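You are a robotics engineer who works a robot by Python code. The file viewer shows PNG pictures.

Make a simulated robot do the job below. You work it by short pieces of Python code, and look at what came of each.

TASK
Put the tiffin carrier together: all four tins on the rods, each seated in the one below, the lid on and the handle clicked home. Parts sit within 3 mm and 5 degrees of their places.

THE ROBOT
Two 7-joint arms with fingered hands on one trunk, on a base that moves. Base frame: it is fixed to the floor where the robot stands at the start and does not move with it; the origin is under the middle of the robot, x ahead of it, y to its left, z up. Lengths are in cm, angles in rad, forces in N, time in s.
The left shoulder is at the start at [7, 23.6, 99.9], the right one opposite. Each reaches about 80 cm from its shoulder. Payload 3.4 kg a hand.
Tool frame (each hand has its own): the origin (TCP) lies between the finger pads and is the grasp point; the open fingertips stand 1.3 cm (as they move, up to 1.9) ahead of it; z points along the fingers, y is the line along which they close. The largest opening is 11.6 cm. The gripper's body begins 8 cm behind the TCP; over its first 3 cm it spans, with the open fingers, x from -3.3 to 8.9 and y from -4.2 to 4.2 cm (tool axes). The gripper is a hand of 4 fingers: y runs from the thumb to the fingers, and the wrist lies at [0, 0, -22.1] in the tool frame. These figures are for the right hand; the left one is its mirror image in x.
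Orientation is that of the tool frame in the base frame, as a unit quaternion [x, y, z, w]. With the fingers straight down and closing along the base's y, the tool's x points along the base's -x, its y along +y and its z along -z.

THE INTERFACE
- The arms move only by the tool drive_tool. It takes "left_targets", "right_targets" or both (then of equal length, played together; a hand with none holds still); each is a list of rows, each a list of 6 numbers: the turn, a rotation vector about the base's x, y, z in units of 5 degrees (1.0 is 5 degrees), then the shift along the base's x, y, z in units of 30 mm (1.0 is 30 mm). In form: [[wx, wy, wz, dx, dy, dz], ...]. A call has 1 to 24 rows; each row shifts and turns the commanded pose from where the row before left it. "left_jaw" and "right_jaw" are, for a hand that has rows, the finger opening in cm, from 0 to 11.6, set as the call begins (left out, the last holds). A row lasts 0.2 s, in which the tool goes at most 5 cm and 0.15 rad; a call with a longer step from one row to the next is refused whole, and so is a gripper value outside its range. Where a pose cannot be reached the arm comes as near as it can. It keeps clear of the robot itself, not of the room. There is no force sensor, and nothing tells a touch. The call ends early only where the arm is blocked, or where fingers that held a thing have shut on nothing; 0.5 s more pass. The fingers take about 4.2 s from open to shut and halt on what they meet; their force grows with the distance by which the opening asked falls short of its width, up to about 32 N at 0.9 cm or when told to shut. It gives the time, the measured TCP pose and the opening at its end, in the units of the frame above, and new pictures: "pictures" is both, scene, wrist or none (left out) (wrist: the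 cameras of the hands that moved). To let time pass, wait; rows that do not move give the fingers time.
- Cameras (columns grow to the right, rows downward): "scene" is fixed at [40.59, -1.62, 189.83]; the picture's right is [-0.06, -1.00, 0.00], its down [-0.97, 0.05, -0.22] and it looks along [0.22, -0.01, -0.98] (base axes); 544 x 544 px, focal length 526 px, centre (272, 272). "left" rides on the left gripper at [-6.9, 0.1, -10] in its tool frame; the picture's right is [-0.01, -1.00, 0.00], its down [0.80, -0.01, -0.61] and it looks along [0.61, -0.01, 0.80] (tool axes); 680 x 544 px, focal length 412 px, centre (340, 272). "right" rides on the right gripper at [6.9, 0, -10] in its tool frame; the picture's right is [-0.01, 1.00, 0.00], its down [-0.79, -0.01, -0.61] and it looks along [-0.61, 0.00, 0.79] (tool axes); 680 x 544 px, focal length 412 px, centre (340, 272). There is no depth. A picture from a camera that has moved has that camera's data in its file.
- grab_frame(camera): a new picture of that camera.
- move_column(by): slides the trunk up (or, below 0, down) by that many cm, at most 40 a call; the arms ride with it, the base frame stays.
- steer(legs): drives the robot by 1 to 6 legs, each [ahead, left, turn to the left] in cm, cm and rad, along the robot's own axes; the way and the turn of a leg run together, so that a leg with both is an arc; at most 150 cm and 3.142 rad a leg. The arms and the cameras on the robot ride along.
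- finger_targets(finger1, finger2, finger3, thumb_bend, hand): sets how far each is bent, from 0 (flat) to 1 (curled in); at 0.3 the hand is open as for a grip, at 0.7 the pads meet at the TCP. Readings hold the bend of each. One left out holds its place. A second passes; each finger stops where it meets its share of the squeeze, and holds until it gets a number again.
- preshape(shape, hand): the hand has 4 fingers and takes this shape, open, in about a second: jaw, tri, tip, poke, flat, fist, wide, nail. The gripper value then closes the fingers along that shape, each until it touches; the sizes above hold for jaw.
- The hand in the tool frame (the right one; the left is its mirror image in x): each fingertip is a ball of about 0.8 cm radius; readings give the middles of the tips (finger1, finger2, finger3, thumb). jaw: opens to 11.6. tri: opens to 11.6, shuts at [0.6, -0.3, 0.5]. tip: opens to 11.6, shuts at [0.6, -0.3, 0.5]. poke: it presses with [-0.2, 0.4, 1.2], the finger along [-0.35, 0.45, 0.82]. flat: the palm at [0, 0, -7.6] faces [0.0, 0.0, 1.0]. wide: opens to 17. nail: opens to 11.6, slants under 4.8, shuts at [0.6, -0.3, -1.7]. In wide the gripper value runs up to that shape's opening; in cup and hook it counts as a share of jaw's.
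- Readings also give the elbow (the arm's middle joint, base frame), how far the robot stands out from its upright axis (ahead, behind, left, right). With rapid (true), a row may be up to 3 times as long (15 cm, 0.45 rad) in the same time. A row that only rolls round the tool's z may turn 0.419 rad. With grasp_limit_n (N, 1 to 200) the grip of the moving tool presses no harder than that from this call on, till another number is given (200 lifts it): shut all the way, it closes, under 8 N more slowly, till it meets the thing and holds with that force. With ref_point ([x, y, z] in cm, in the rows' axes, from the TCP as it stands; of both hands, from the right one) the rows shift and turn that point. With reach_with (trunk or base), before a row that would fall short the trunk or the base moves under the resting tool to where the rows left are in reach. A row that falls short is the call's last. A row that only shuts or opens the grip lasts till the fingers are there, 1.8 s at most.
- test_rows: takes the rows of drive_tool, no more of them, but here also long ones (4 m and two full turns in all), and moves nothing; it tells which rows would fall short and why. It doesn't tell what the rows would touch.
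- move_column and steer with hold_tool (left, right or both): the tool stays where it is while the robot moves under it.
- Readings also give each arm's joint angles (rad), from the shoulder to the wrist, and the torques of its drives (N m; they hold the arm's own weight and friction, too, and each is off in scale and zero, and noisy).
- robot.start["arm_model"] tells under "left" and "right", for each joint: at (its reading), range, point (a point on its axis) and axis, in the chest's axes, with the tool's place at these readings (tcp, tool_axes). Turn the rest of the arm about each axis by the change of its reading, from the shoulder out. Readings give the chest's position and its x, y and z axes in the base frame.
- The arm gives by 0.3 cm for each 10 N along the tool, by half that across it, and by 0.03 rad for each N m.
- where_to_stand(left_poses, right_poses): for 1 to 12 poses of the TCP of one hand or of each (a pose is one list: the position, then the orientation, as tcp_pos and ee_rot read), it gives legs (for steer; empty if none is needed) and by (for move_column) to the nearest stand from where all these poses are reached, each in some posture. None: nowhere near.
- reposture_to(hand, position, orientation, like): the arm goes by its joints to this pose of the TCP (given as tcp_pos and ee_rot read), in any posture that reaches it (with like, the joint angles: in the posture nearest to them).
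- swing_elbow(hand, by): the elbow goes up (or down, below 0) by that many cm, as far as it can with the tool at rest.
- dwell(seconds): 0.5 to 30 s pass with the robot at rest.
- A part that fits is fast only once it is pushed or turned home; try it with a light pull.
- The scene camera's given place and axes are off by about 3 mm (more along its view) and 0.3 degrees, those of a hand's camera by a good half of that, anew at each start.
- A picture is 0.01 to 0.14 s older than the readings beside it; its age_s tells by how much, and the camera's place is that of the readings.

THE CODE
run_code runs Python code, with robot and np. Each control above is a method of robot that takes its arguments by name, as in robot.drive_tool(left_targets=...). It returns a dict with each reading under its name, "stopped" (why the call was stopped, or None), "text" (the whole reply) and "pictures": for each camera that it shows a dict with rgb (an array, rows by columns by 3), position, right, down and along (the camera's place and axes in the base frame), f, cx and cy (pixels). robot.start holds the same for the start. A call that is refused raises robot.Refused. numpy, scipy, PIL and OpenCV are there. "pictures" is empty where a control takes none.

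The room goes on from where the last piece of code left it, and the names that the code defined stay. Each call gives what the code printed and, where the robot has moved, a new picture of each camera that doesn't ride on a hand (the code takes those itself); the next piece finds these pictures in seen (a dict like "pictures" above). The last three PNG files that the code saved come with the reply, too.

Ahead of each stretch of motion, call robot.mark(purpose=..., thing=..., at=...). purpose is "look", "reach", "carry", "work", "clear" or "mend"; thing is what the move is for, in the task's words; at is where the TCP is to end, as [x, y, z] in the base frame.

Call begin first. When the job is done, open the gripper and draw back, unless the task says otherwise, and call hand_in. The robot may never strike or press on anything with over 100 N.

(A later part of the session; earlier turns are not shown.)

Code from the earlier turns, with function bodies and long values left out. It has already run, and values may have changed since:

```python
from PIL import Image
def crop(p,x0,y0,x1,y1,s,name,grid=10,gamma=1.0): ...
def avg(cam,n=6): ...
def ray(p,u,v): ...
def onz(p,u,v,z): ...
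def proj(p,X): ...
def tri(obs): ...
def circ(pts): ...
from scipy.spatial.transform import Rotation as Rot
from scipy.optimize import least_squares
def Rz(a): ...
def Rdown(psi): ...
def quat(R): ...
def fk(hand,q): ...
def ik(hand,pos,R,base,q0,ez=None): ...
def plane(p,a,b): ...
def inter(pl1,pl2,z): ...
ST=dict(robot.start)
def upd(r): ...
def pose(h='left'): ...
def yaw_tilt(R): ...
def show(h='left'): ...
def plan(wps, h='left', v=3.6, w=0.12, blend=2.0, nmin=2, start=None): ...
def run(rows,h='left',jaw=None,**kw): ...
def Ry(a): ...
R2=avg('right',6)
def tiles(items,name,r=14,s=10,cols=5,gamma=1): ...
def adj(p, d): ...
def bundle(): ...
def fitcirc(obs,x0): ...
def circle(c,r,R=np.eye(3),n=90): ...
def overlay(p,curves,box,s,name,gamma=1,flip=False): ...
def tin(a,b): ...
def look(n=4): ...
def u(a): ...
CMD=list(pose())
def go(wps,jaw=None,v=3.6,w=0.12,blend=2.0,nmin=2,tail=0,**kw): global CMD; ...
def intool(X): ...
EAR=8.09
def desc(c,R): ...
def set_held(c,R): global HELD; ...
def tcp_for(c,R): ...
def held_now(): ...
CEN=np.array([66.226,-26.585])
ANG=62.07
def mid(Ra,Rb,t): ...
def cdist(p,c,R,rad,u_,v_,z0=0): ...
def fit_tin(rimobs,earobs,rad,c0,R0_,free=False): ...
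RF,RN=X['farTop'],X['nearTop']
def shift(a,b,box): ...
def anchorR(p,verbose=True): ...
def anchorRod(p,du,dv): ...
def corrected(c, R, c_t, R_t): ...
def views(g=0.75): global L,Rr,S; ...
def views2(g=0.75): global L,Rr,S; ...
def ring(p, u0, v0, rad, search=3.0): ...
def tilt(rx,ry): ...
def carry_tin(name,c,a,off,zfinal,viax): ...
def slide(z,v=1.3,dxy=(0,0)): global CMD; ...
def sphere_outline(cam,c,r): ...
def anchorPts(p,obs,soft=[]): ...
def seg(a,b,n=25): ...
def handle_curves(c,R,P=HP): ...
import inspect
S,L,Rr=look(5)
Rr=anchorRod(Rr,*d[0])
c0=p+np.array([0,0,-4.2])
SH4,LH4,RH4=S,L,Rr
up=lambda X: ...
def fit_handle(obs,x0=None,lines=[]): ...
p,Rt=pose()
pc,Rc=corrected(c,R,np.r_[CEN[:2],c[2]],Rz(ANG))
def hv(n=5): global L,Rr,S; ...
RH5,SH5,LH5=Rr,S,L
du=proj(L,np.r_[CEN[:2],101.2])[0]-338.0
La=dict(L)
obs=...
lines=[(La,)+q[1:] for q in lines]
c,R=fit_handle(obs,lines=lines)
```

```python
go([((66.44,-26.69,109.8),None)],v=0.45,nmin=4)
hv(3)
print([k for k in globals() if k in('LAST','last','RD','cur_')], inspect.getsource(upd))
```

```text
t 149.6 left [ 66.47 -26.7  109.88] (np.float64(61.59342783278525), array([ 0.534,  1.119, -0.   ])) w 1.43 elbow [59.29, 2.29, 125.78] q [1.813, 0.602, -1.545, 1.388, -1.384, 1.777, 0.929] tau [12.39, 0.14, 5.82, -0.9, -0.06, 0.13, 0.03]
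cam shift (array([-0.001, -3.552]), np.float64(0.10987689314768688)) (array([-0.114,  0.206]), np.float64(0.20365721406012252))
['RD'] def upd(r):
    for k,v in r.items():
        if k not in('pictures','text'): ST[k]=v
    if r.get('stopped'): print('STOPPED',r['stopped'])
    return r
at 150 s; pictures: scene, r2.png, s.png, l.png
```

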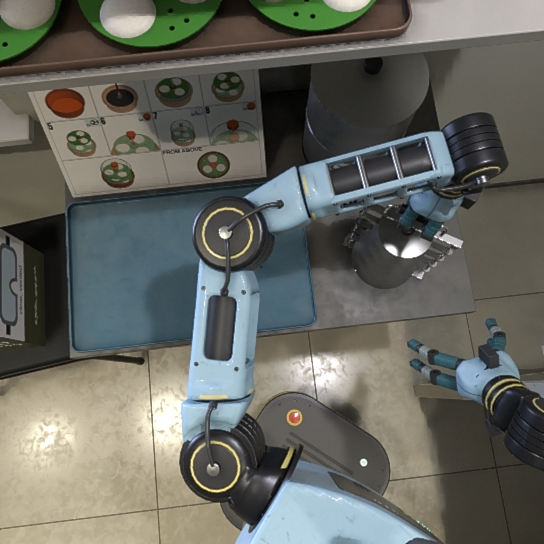

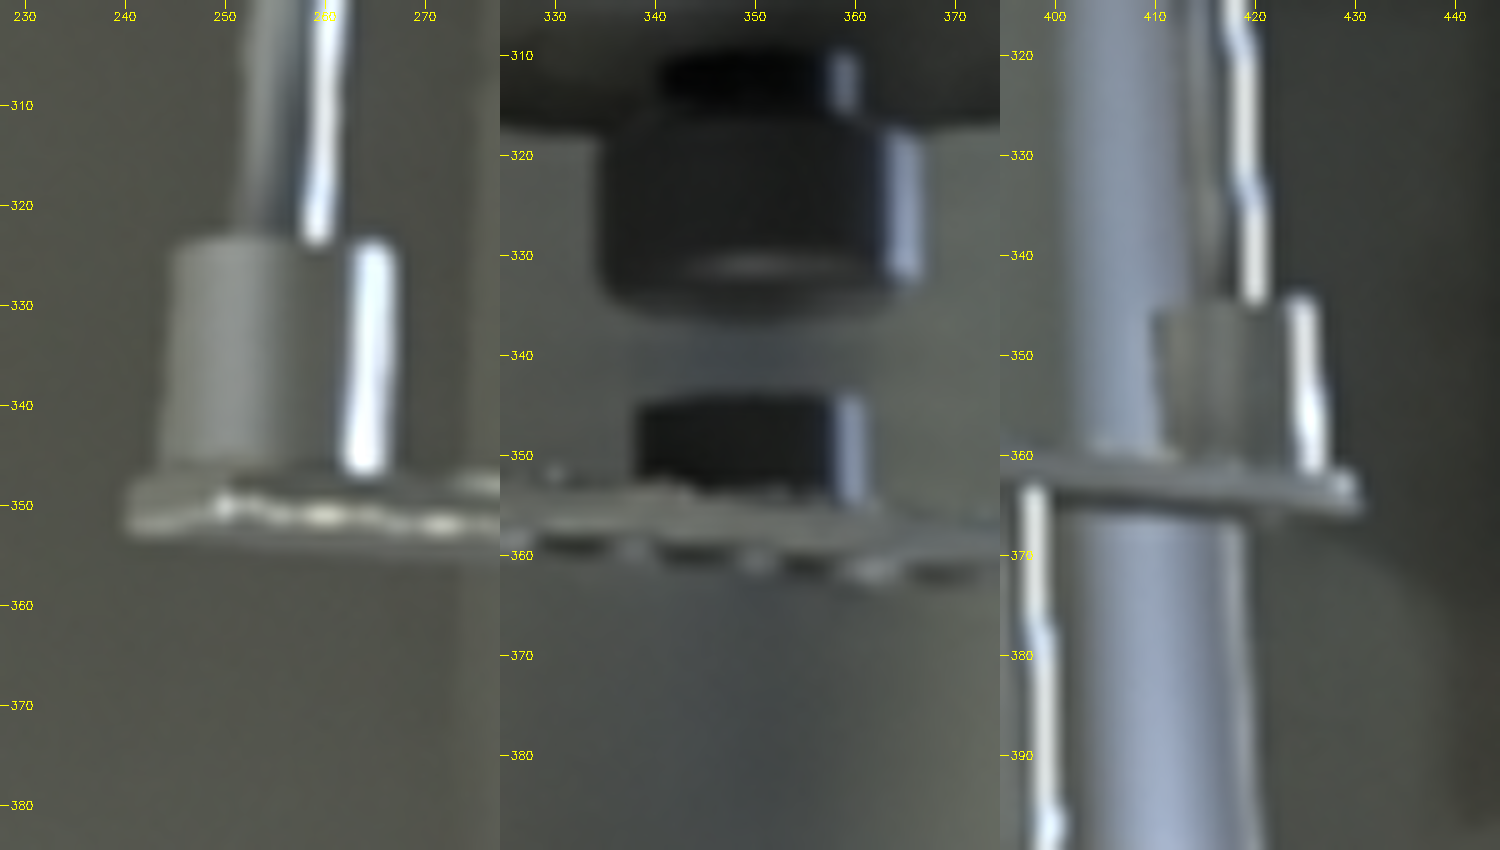

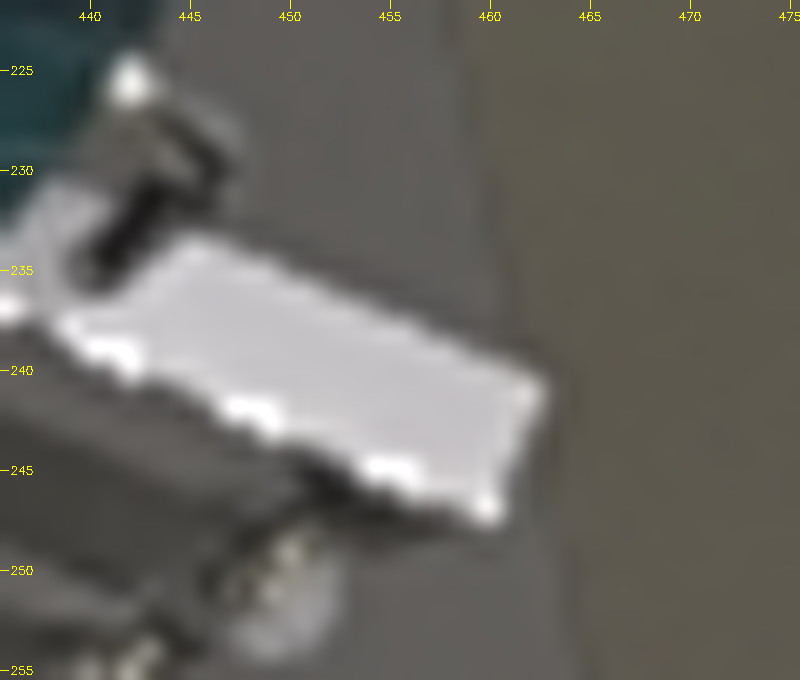

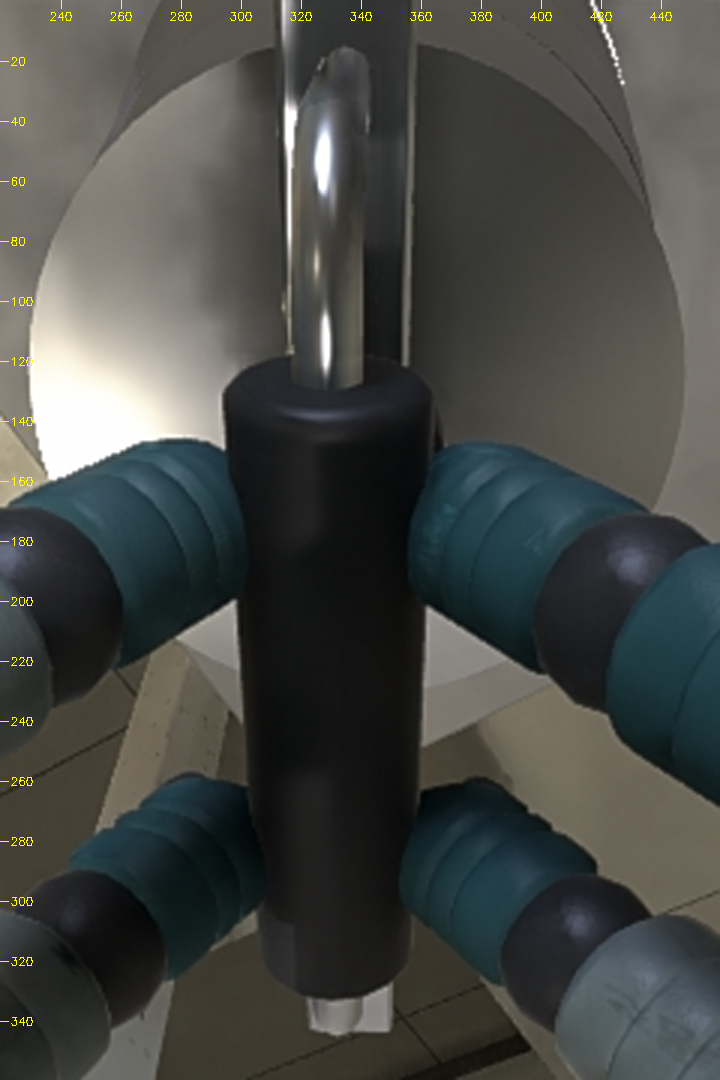

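```python
RH6,SH6,LH6=Rr,S,L
robot.mark(purpose='work',thing='handle',at=[66.4,-26.7,109.0])
go([((66.44,-26.69,108.5),None)],v=0.4,nmin=4)
print(ST['left_fingertips'])
hv(3)
```

```text
t 150.7 left [ 66.36 -26.68 109.17] (np.float64(61.59342783278525), array([ 0.435,  1.06 , -0.   ])) w 1.49 elbow [59.26, 2.69, 125.33] q [1.801, 0.607, -1.548, 1.4, -1.393, 1.761, 0.932] tau [6.43, -2.48, 2.96, 0.46, 0.94, 0.0, 0.06]
[[-1.86, 1.5, 0.46], [1.95, 1.35, 0.46], [1.85, -1.26, 0.41], [-1.91, -1.22, 0.28]]
cam shift (array([ 0.003, -8.782]), np.float64(0.15247532386957882)) (array([-0.359,  0.226]), np.float64(0.416355928329285))
at 151 s; pictures: scene, r2.png, s.png, l.png
```

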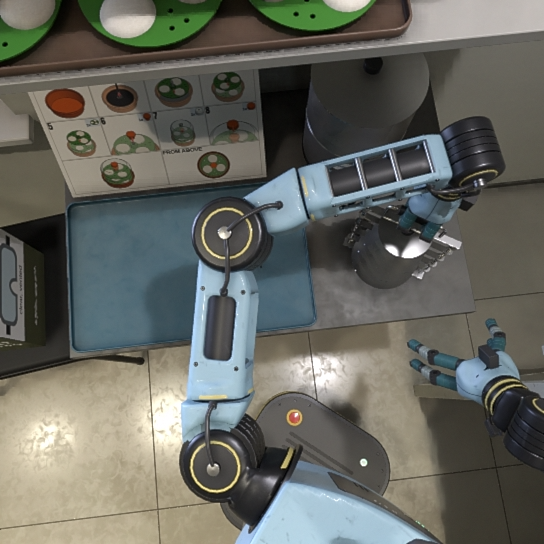

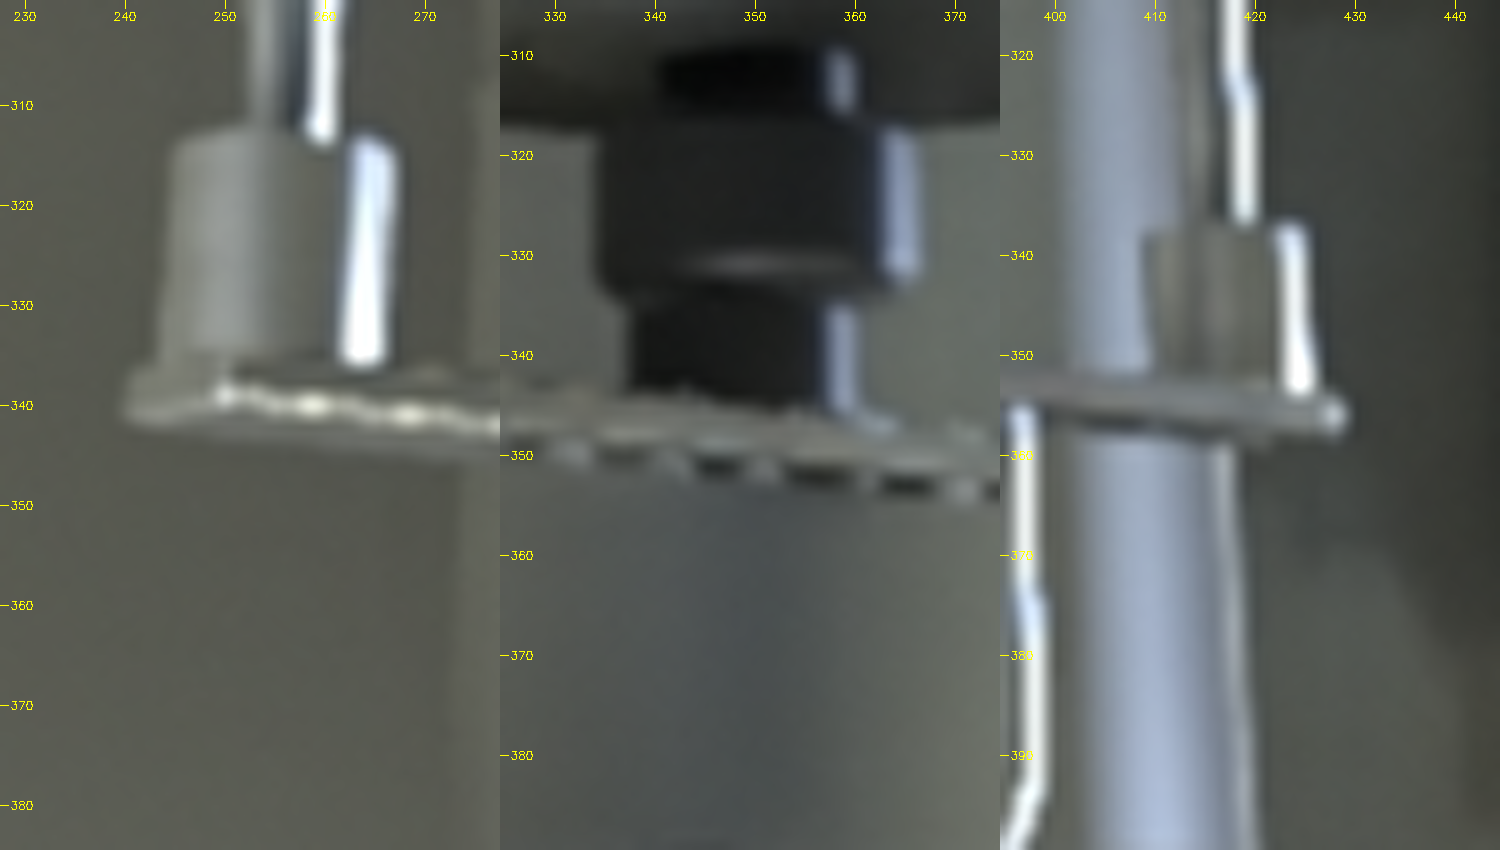

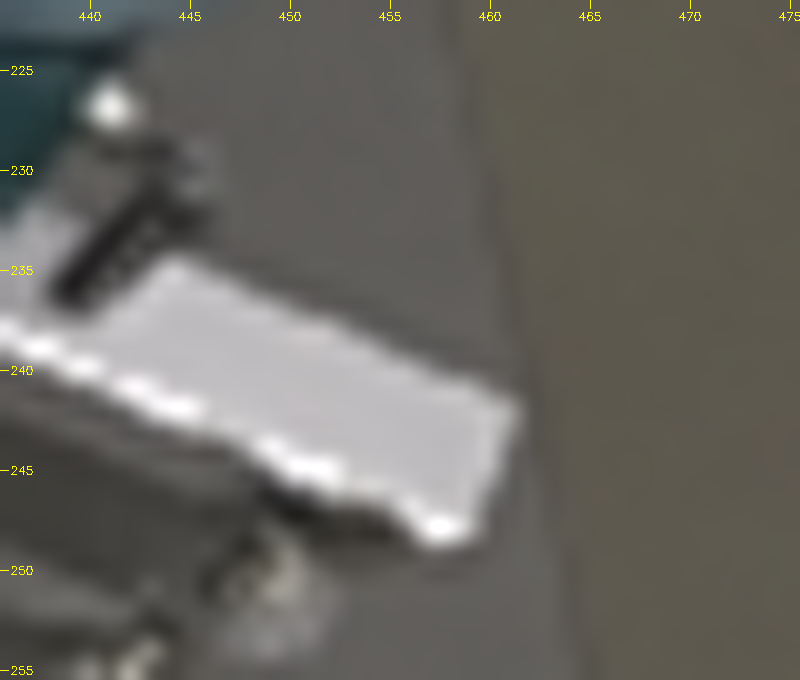

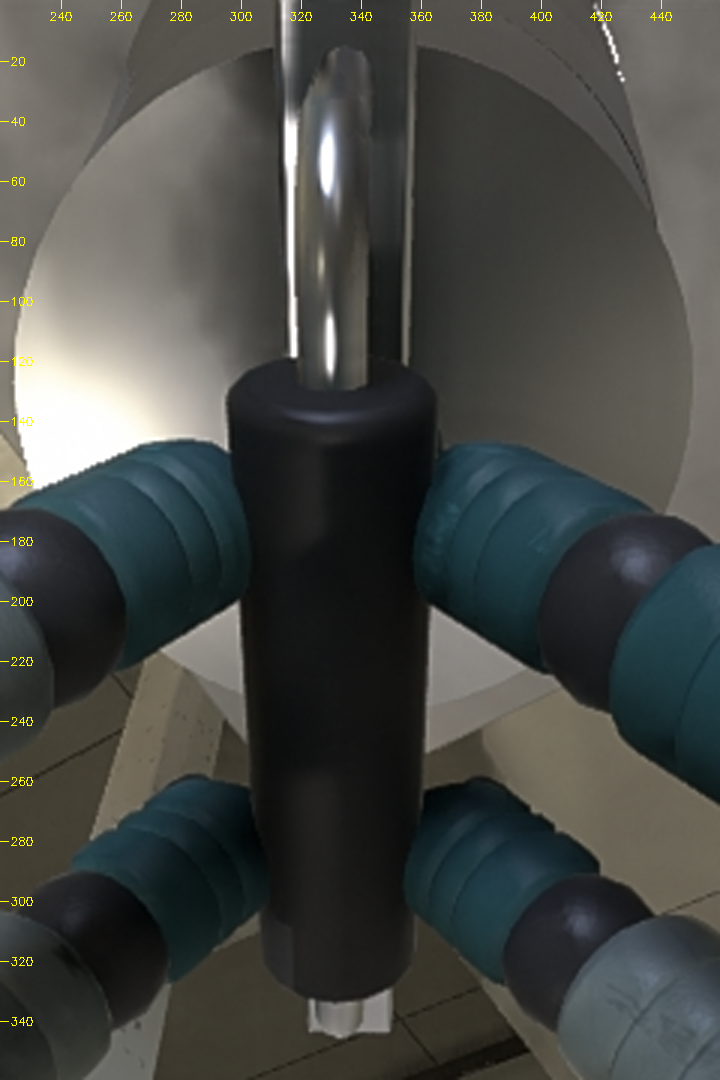

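```python
RH7,SH7,LH7=Rr,S,L
go([((66.44,-26.69,108.12),None)],v=0.3,nmin=2)
print(ST['left_fingertips'])
hv(3)
def rel(A,B):
    for nm,box in dict(nearsock=(238,308,272,348),farsock=(410,333,433,362),knob=(332,312,369,338),topear=(244,262,300,290),base=(250,45,300,80),bg=(440,250,520,400)).items():
        print(nm,shift(A,B,box))
rel(RH7,Rr)
```

```text
t 151.6 left [ 66.28 -26.62 109.14] (np.float64(61.59342783278527), array([ 0.377,  1.158, -0.   ])) w 1.54 elbow [59.24, 2.5, 125.34] q [1.798, 0.606, -1.55, 1.395, -1.395, 1.758, 0.929] tau [2.25, -1.62, -0.43, 1.03, 0.82, 0.12, -0.03]
[[-1.91, 1.39, 0.38], [1.93, 1.43, 0.36], [1.85, -1.26, 0.41], [-1.91, -1.22, 0.28]]
cam shift (array([-0.018, -9.052]), np.float64(0.14852920083385598)) (array([-0.76 , -0.125]), np.float64(0.3608965105402396))
nearsock (array([-0.033, -0.051]), np.float64(0.11174094703667849))
farsock (array([-0.308, -0.071]), np.float64(0.296108290980768))
knob (array([-0.325, -0.092]), np.float64(0.06080474241915166))
topear (array([-0.013,  0.063]), np.float64(0.17598467411953947))
base (array([0.039, 0.502]), np.float64(0.19534529200553885))
bg (array([-0.233, -0.168]), np.float64(0.05168461112070473))
at 152 s; pictures: scene, r2.png, s.png, l.png
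```

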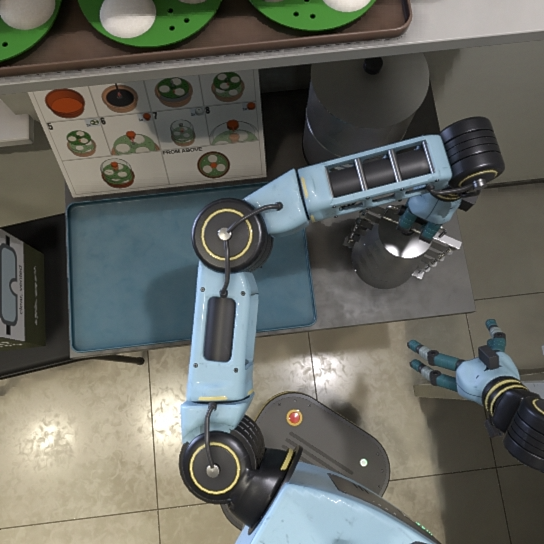

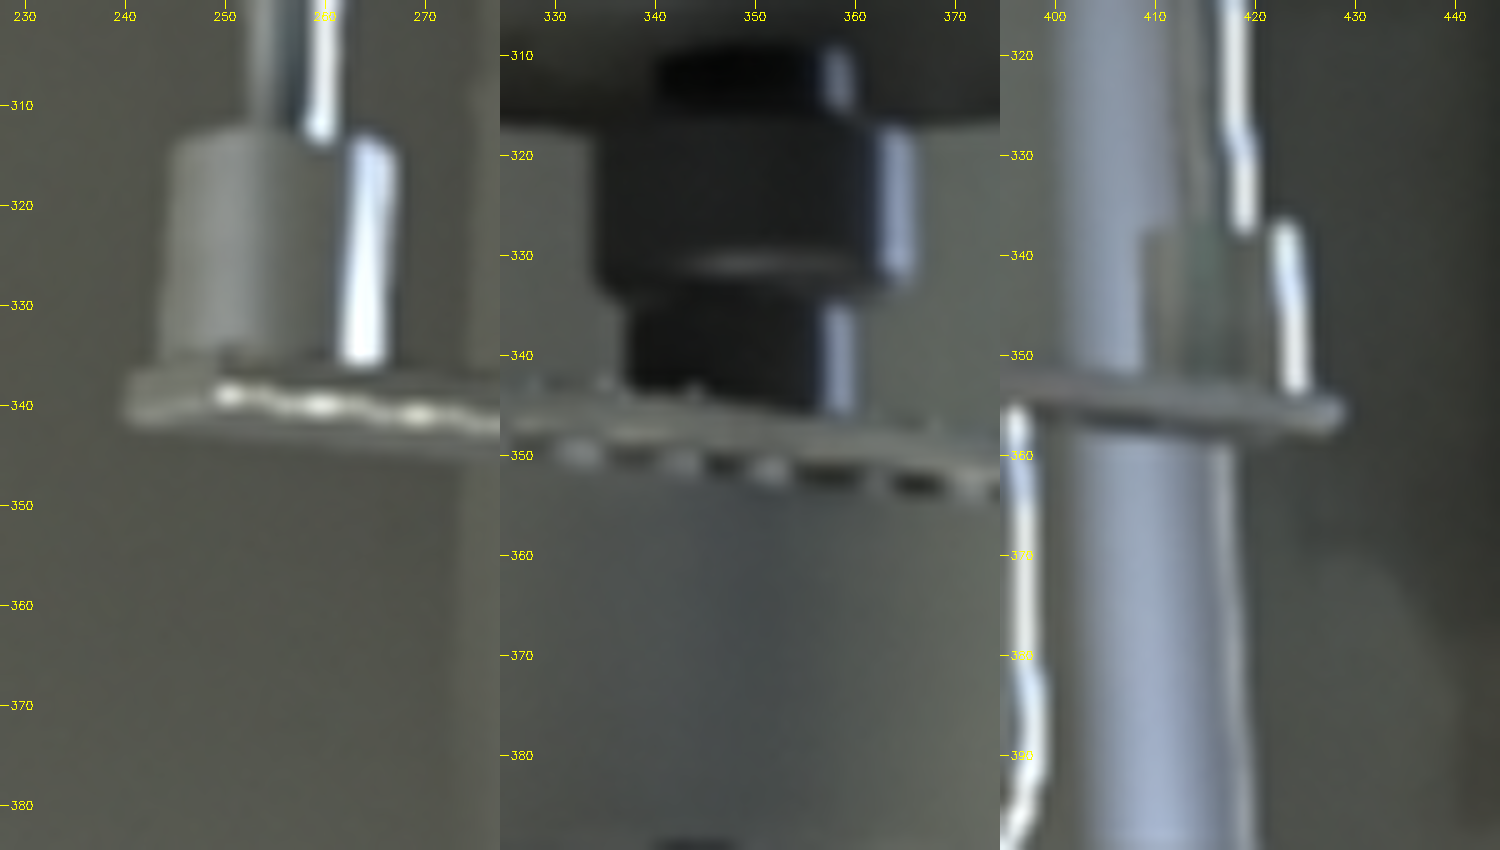

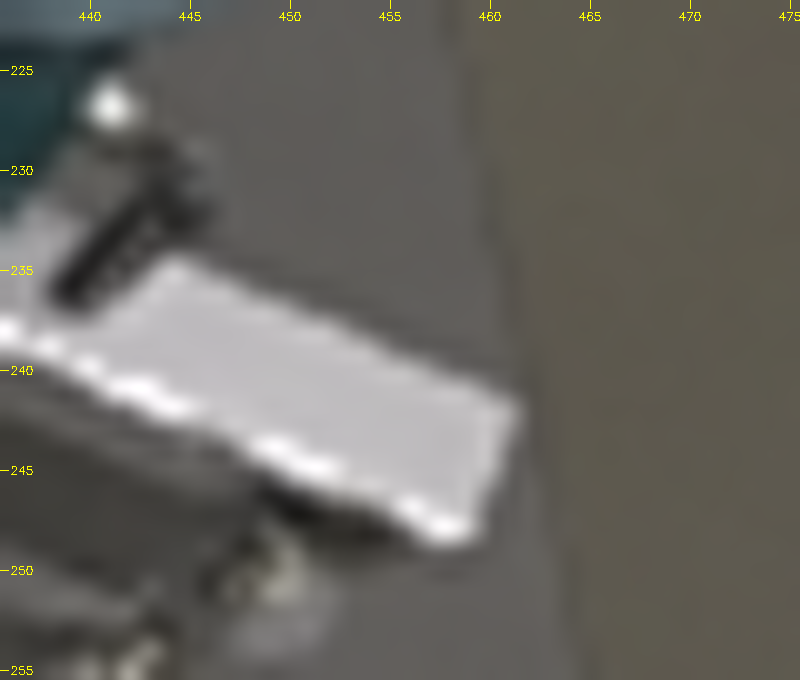

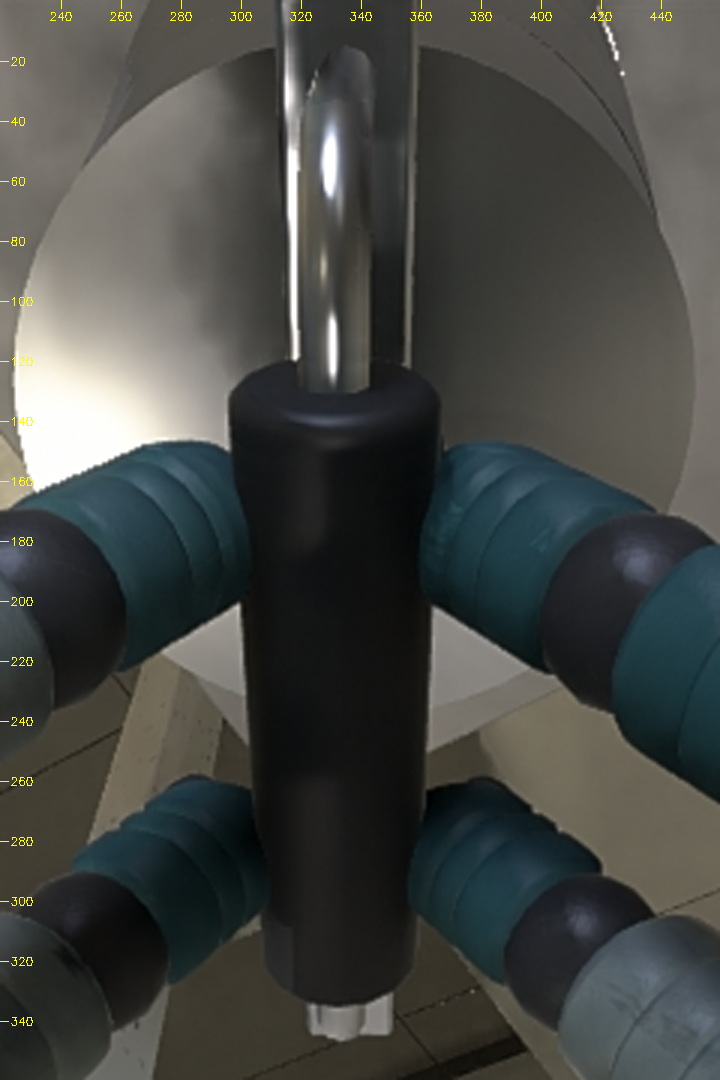

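```python
RH8,SH8,LH8=Rr,S,L
robot.mark(purpose='work',thing='handle',at=[66.4,-26.7,109.5])
go([((66.41,-26.68,109.6),None)],v=0.6,nmin=3)
print(ST['left_fingertips'])
hv(3)
rel(RH8,Rr)
a=np.concatenate([crop(RH8,220,30,460,480,2,None,0)[::-1,::-1],crop(Rr,220,30,460,480,2,None,0)[::-1,::-1]],1);Image.fromarray(a).save('a.png')
Image.open('r2.png').save('r3.png')
```

```text
t 153.3 left [ 66.27 -26.58 109.9 ] (np.float64(61.59342783278525), array([ 0.534,  1.119, -0.   ])) w 1.6 elbow [59.35, 2.2, 125.85] q [1.81, 0.606, -1.541, 1.395, -1.386, 1.775, 0.934] tau [12.86, -1.24, 5.57, -0.99, 0.08, 0.16, 0.04]
[[-1.89, 1.54, 0.35], [1.88, 1.39, 0.36], [1.92, -1.25, 0.37], [-1.91, -1.22, 0.28]]
cam shift (array([ 0.006, -1.728]), np.float64(0.1304917511152356)) (array([-0.518, -0.309]), np.float64(0.42401262547087665))
nearsock (array([0.259, 7.734]), np.float64(0.23040717783604975))
farsock (array([1.166, 6.512]), np.float64(0.3828508851990422))
knob (array([ 0.125, -0.698]), np.float64(0.2923410756471902))
topear (array([ 0.592, -0.896]), np.float64(0.36200028870924605))
base (array([ 0.505, -0.703]), np.float64(0.2456853736258202))
bg (array([ 0.175, -0.177]), np.float64(0.06269230391068972))
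at 153 s; pictures: scene, l.png, a.png, r3.png
```

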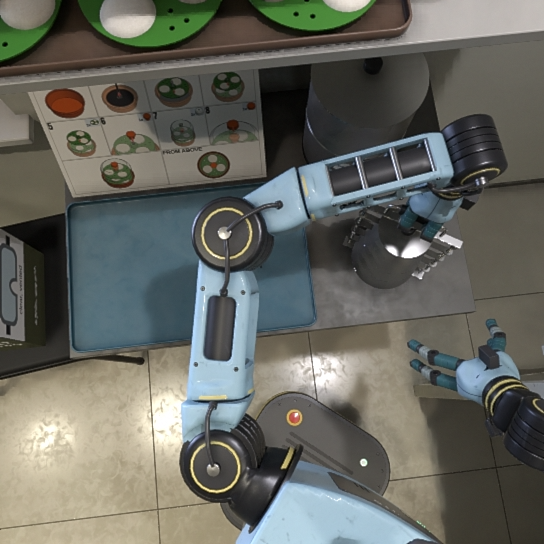

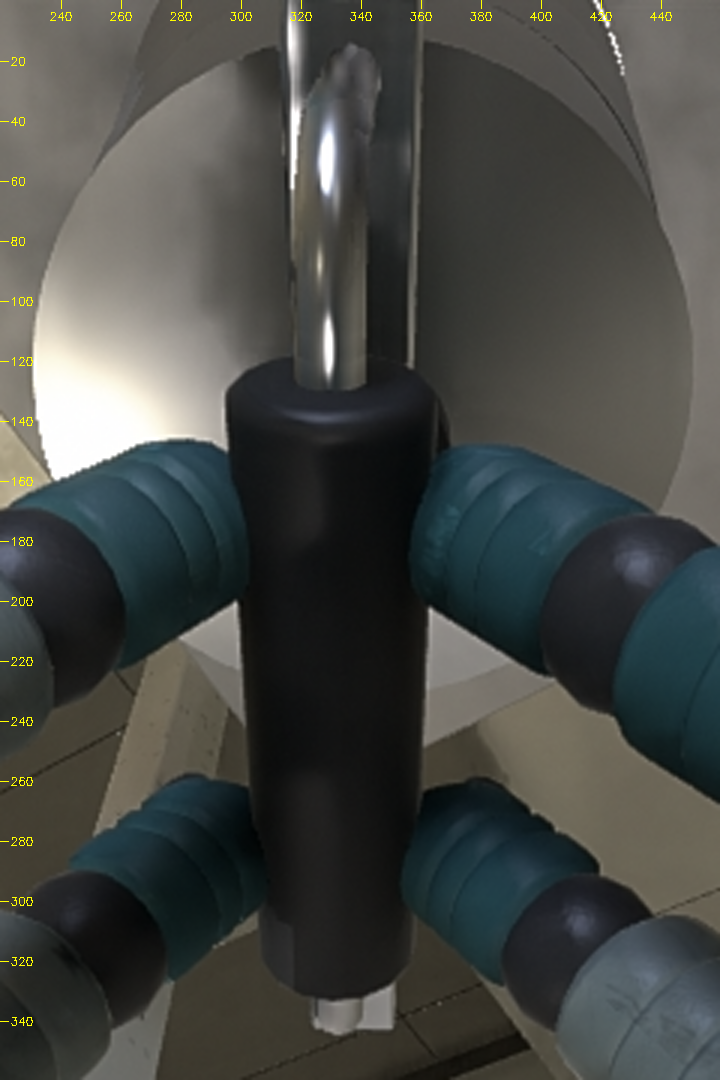

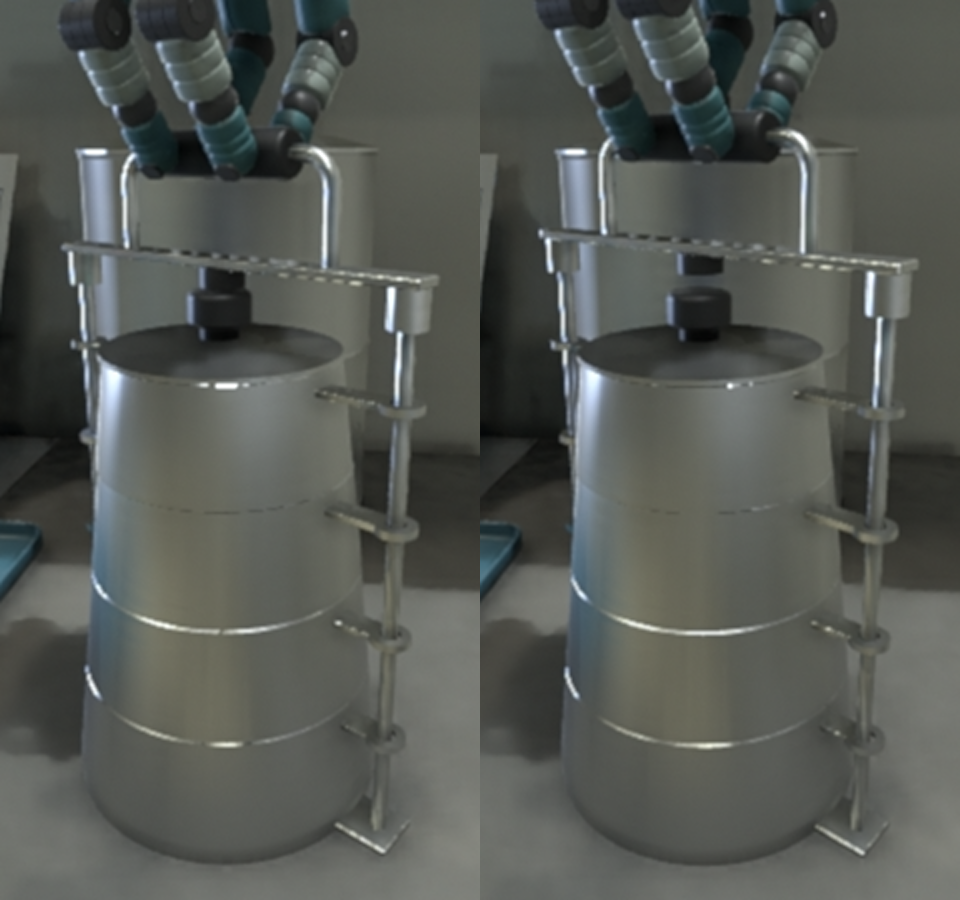

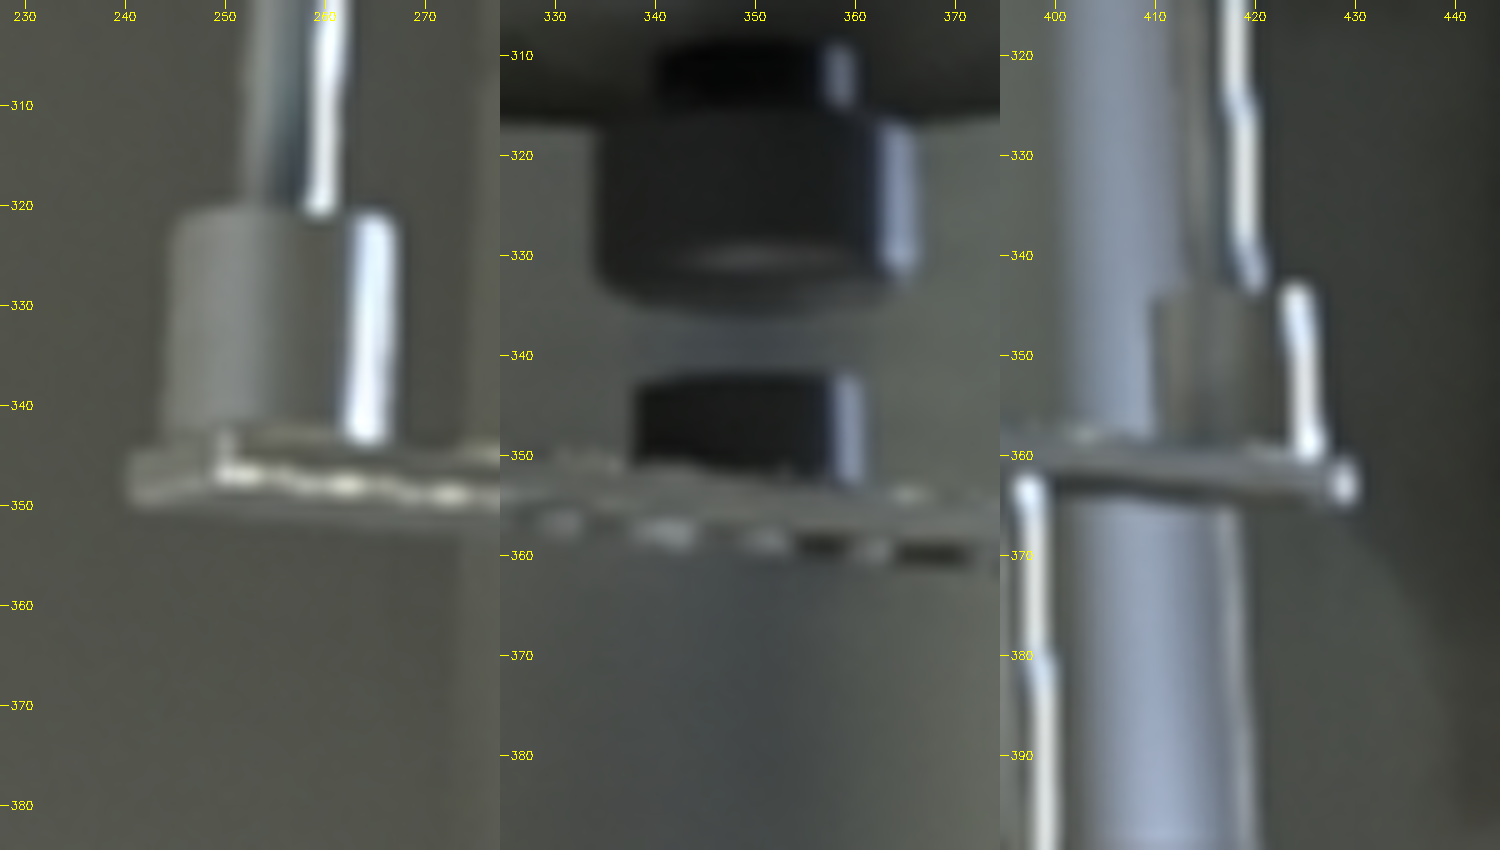

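```python
RH9,SH9,LH9=Rr,S,L
for nm,s_ in dict(h5=SH5,h6=SH6,h7=SH7,h8=SH8,h9=SH9).items():
    print(nm,[ (k,shift(SH4,s_,b)[0].round(2)) for k,b in dict(plate=(408,268,426,282),ears=(422,255,446,273),body=(352,262,392,290),farplate=(341,228,354,250)).items()])
for nm,s_ in dict(h5=RH5,h6=RH6,h7=RH7,h8=RH8,h9=RH9).items():
    print(nm,[ (k,shift(RH4,s_,b)[0].round(2)) for k,b in dict(plate=(252,48,296,78),ear2=(248,205,290,228),ear4=(244,266,300,288),lidR=(395,285,428,315),knob=(332,312,369,329),card=(448,330,520,400),tray=(436,190,480,225),urn=(405,395,426,412)).items()])
a=np.concatenate([crop(q,322,300,378,366,8,None,10,gamma=0.55)[::-1,::-1] for q in (RH6,RH7,RH8,RH9)],1);Image.fromarray(a).save('a.png')
a=np.concatenate([crop(q,235,255,435,365,5,None,0,gamma=0.8)[::-1,::-1] for q in (RH4,RH8)],0);Image.fromarray(a).save('b.png')
```

```text
h5 [('plate', array([ 0., -0.])), ('ears', array([-0.,  0.])), ('body', array([ 0.02, -0.03])), ('farplate', array([ 0.04, -0.04]))]
h6 [('plate', array([ 0.  , -0.01])), ('ears', array([0., 0.])), ('body', array([ 0.  , -0.03])), ('farplate', array([ 0.05, -0.04]))]
h7 [('plate', array([0.02, 0.  ])), ('ears', array([0.  , 0.06])), ('body', array([-0.01, -0.03])), ('farplate', array([ 0.06, -0.05]))]
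h8 [('plate', array([ 0.01, -0.01])), ('ears', array([0.02, 0.05])), ('body', array([-0.  , -0.03])), ('farplate', array([0.03, 0.03]))]
h9 [('plate', array([-0.01,  0.07])), ('ears', array([-0.09, -0.01])), ('body', array([-0.04, -0.05])), ('farplate', array([ 0.01, -0.08]))]
h5 [('plate', array([-0.01, -0.04])), ('ear2', array([-0.17, -0.06])), ('ear4', array([-0.09, -0.08])), ('lidR', array([-0.04,  0.04])), ('knob', array([-0.06, -0.04])), ('card', array([-0.08, -0.07])), ('tray', array([-0.13, -0.05])), ('urn', array([-0.1 , -0.06]))]
h6 [('plate', array([-0.12, -0.1 ])), ('ear2', array([-0.26, -0.09])), ('ear4', array([-0.26, -0.07])), ('lidR', array([-0.09,  0.01])), ('knob', array([-0.17, -0.09])), ('card', array([-0.11, -0.08])), ('tray', array([-0.18, -0.08])), ('urn', array([-0.08, -0.15]))]
h7 [('plate', array([-0.38, -0.18])), ('ear2', array([-0.56, -0.22])), ('ear4', array([-0.74, -0.15])), ('lidR', array([-0.34, -0.11])), ('knob', array([-0.5 , -0.24])), ('card', array([-0.35, -0.22])), ('tray', array([-0.39, -0.17])), ('urn', array([-0.5 , -0.53]))]
h8 [('plate', array([-0.46,  0.28])), ('ear2', array([-0.58, -0.06])), ('ear4', array([-0.77, -0.02])), ('lidR', array([-0.82, -0.25])), ('knob', array([-0.83, -0.37])), ('card', array([-0.61, -0.42])), ('tray', array([-0.6 , -0.16])), ('urn', array([-0.72, -0.97]))]
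h9 [('plate', array([ 0.21, -0.36])), ('ear2', array([-0.07, -0.68])), ('ear4', array([-0.04, -0.94])), ('lidR', array([-0.51, -0.68])), ('knob', array([-0.7 , -0.77])), ('card', array([-0.43, -0.64])), ('tray', array([-0.4 , -0.51])), ('urn', array([-0.55, -0.99]))]
at 153 s; pictures: a.png, b.png
```

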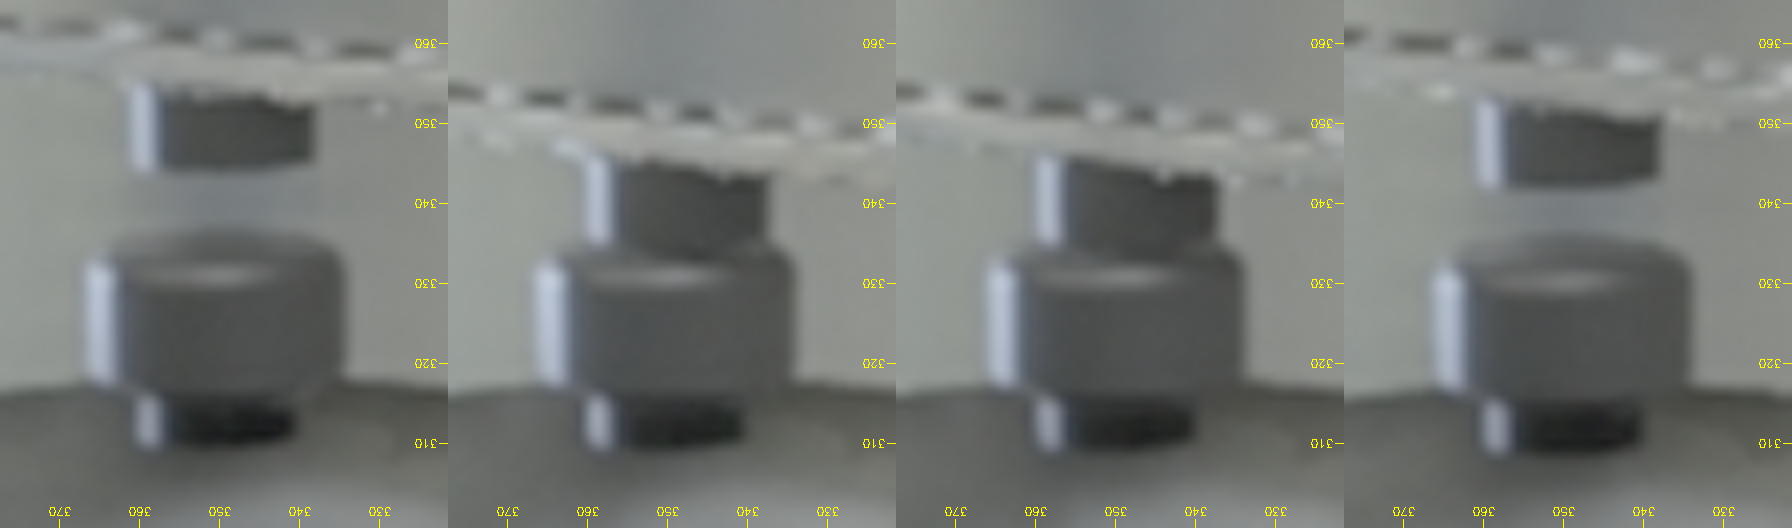

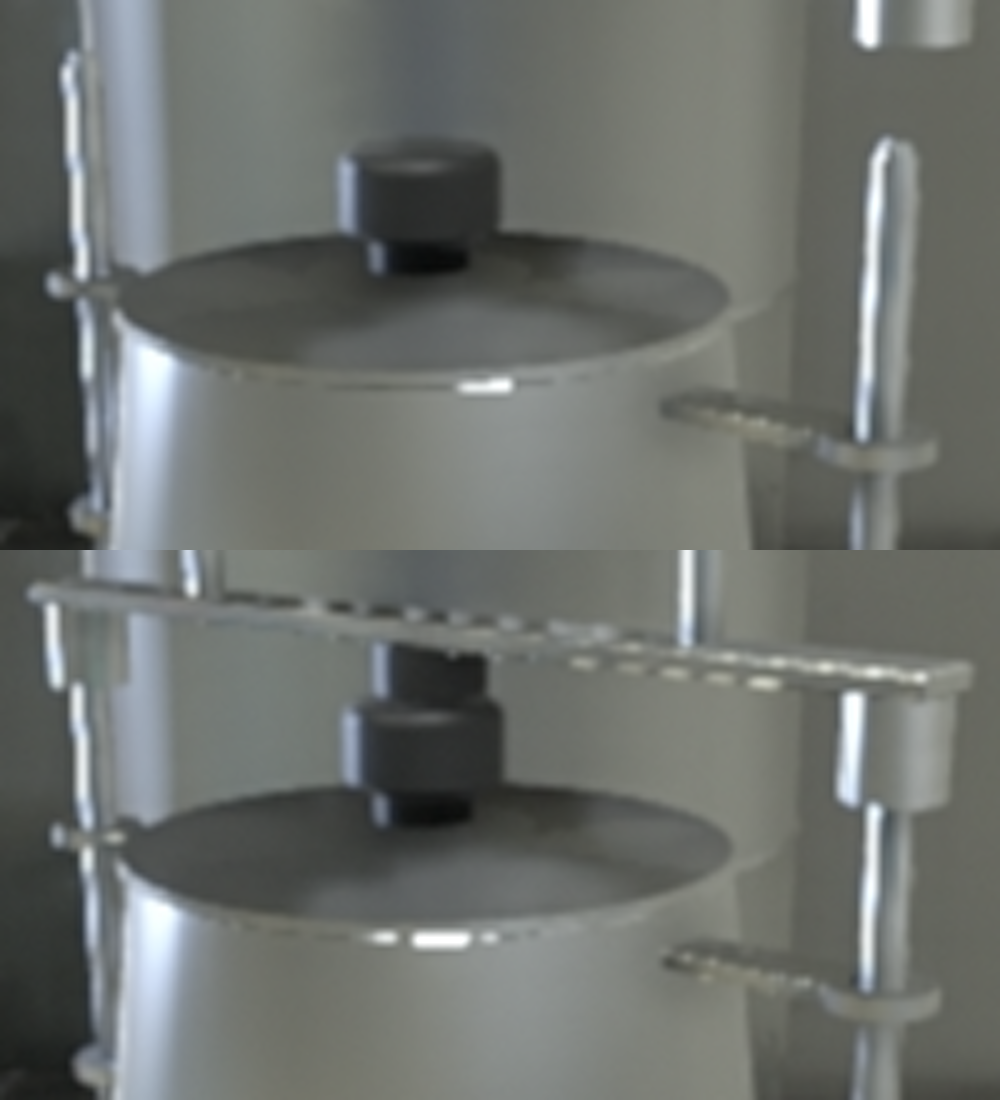

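```python
robot.mark(purpose='mend',thing='handle',at=[66.45,-26.7,111.7])
go([((66.45,-26.69,111.7),None)],v=1.0,nmin=3)
S,L,Rr=look(5)
d=shift(R2,Rr,(245,318,262,345));print(d,shift(RH4,Rr,(245,318,262,345)),shift(RH4,Rr,(412,335,426,358)))
Rr=anchorRod(Rr,*d[0])
def pics():
    a=crop(Rr,228,310,278,395,10,None,10);b=crop(Rr,395,315,445,400,10,None,10);e=crop(Rr,325,305,375,390,10,None,10)
    Image.fromarray(np.concatenate([a,e,b],1)).save('r2.png')
    crop(S,436,222,476,256,20,'s.png',5)
    crop(L,220,0,460,360,3,'l.png',20)
pics()
```

```text
t 154.6 left [ 66.44 -26.72 111.74] (np.float64(61.59342783278525), array([ 0.534,  1.119, -0.   ])) w 1.6 elbow [59.03, 1.85, 126.46] q [1.84, 0.583, -1.527, 1.353, -1.372, 1.815, 0.918] tau [13.51, -1.08, 6.04, -1.47, 0.0, 0.11, 0.07]
(array([ 1.159, -0.143]), np.float64(0.15740780494761206)) (array([ 0.099, -0.122]), np.float64(0.11332771158578768)) (array([-0.12 ,  0.105]), np.float64(0.21440935871299105))
at 155 s; pictures: scene, r2.png, s.png, l.png
```

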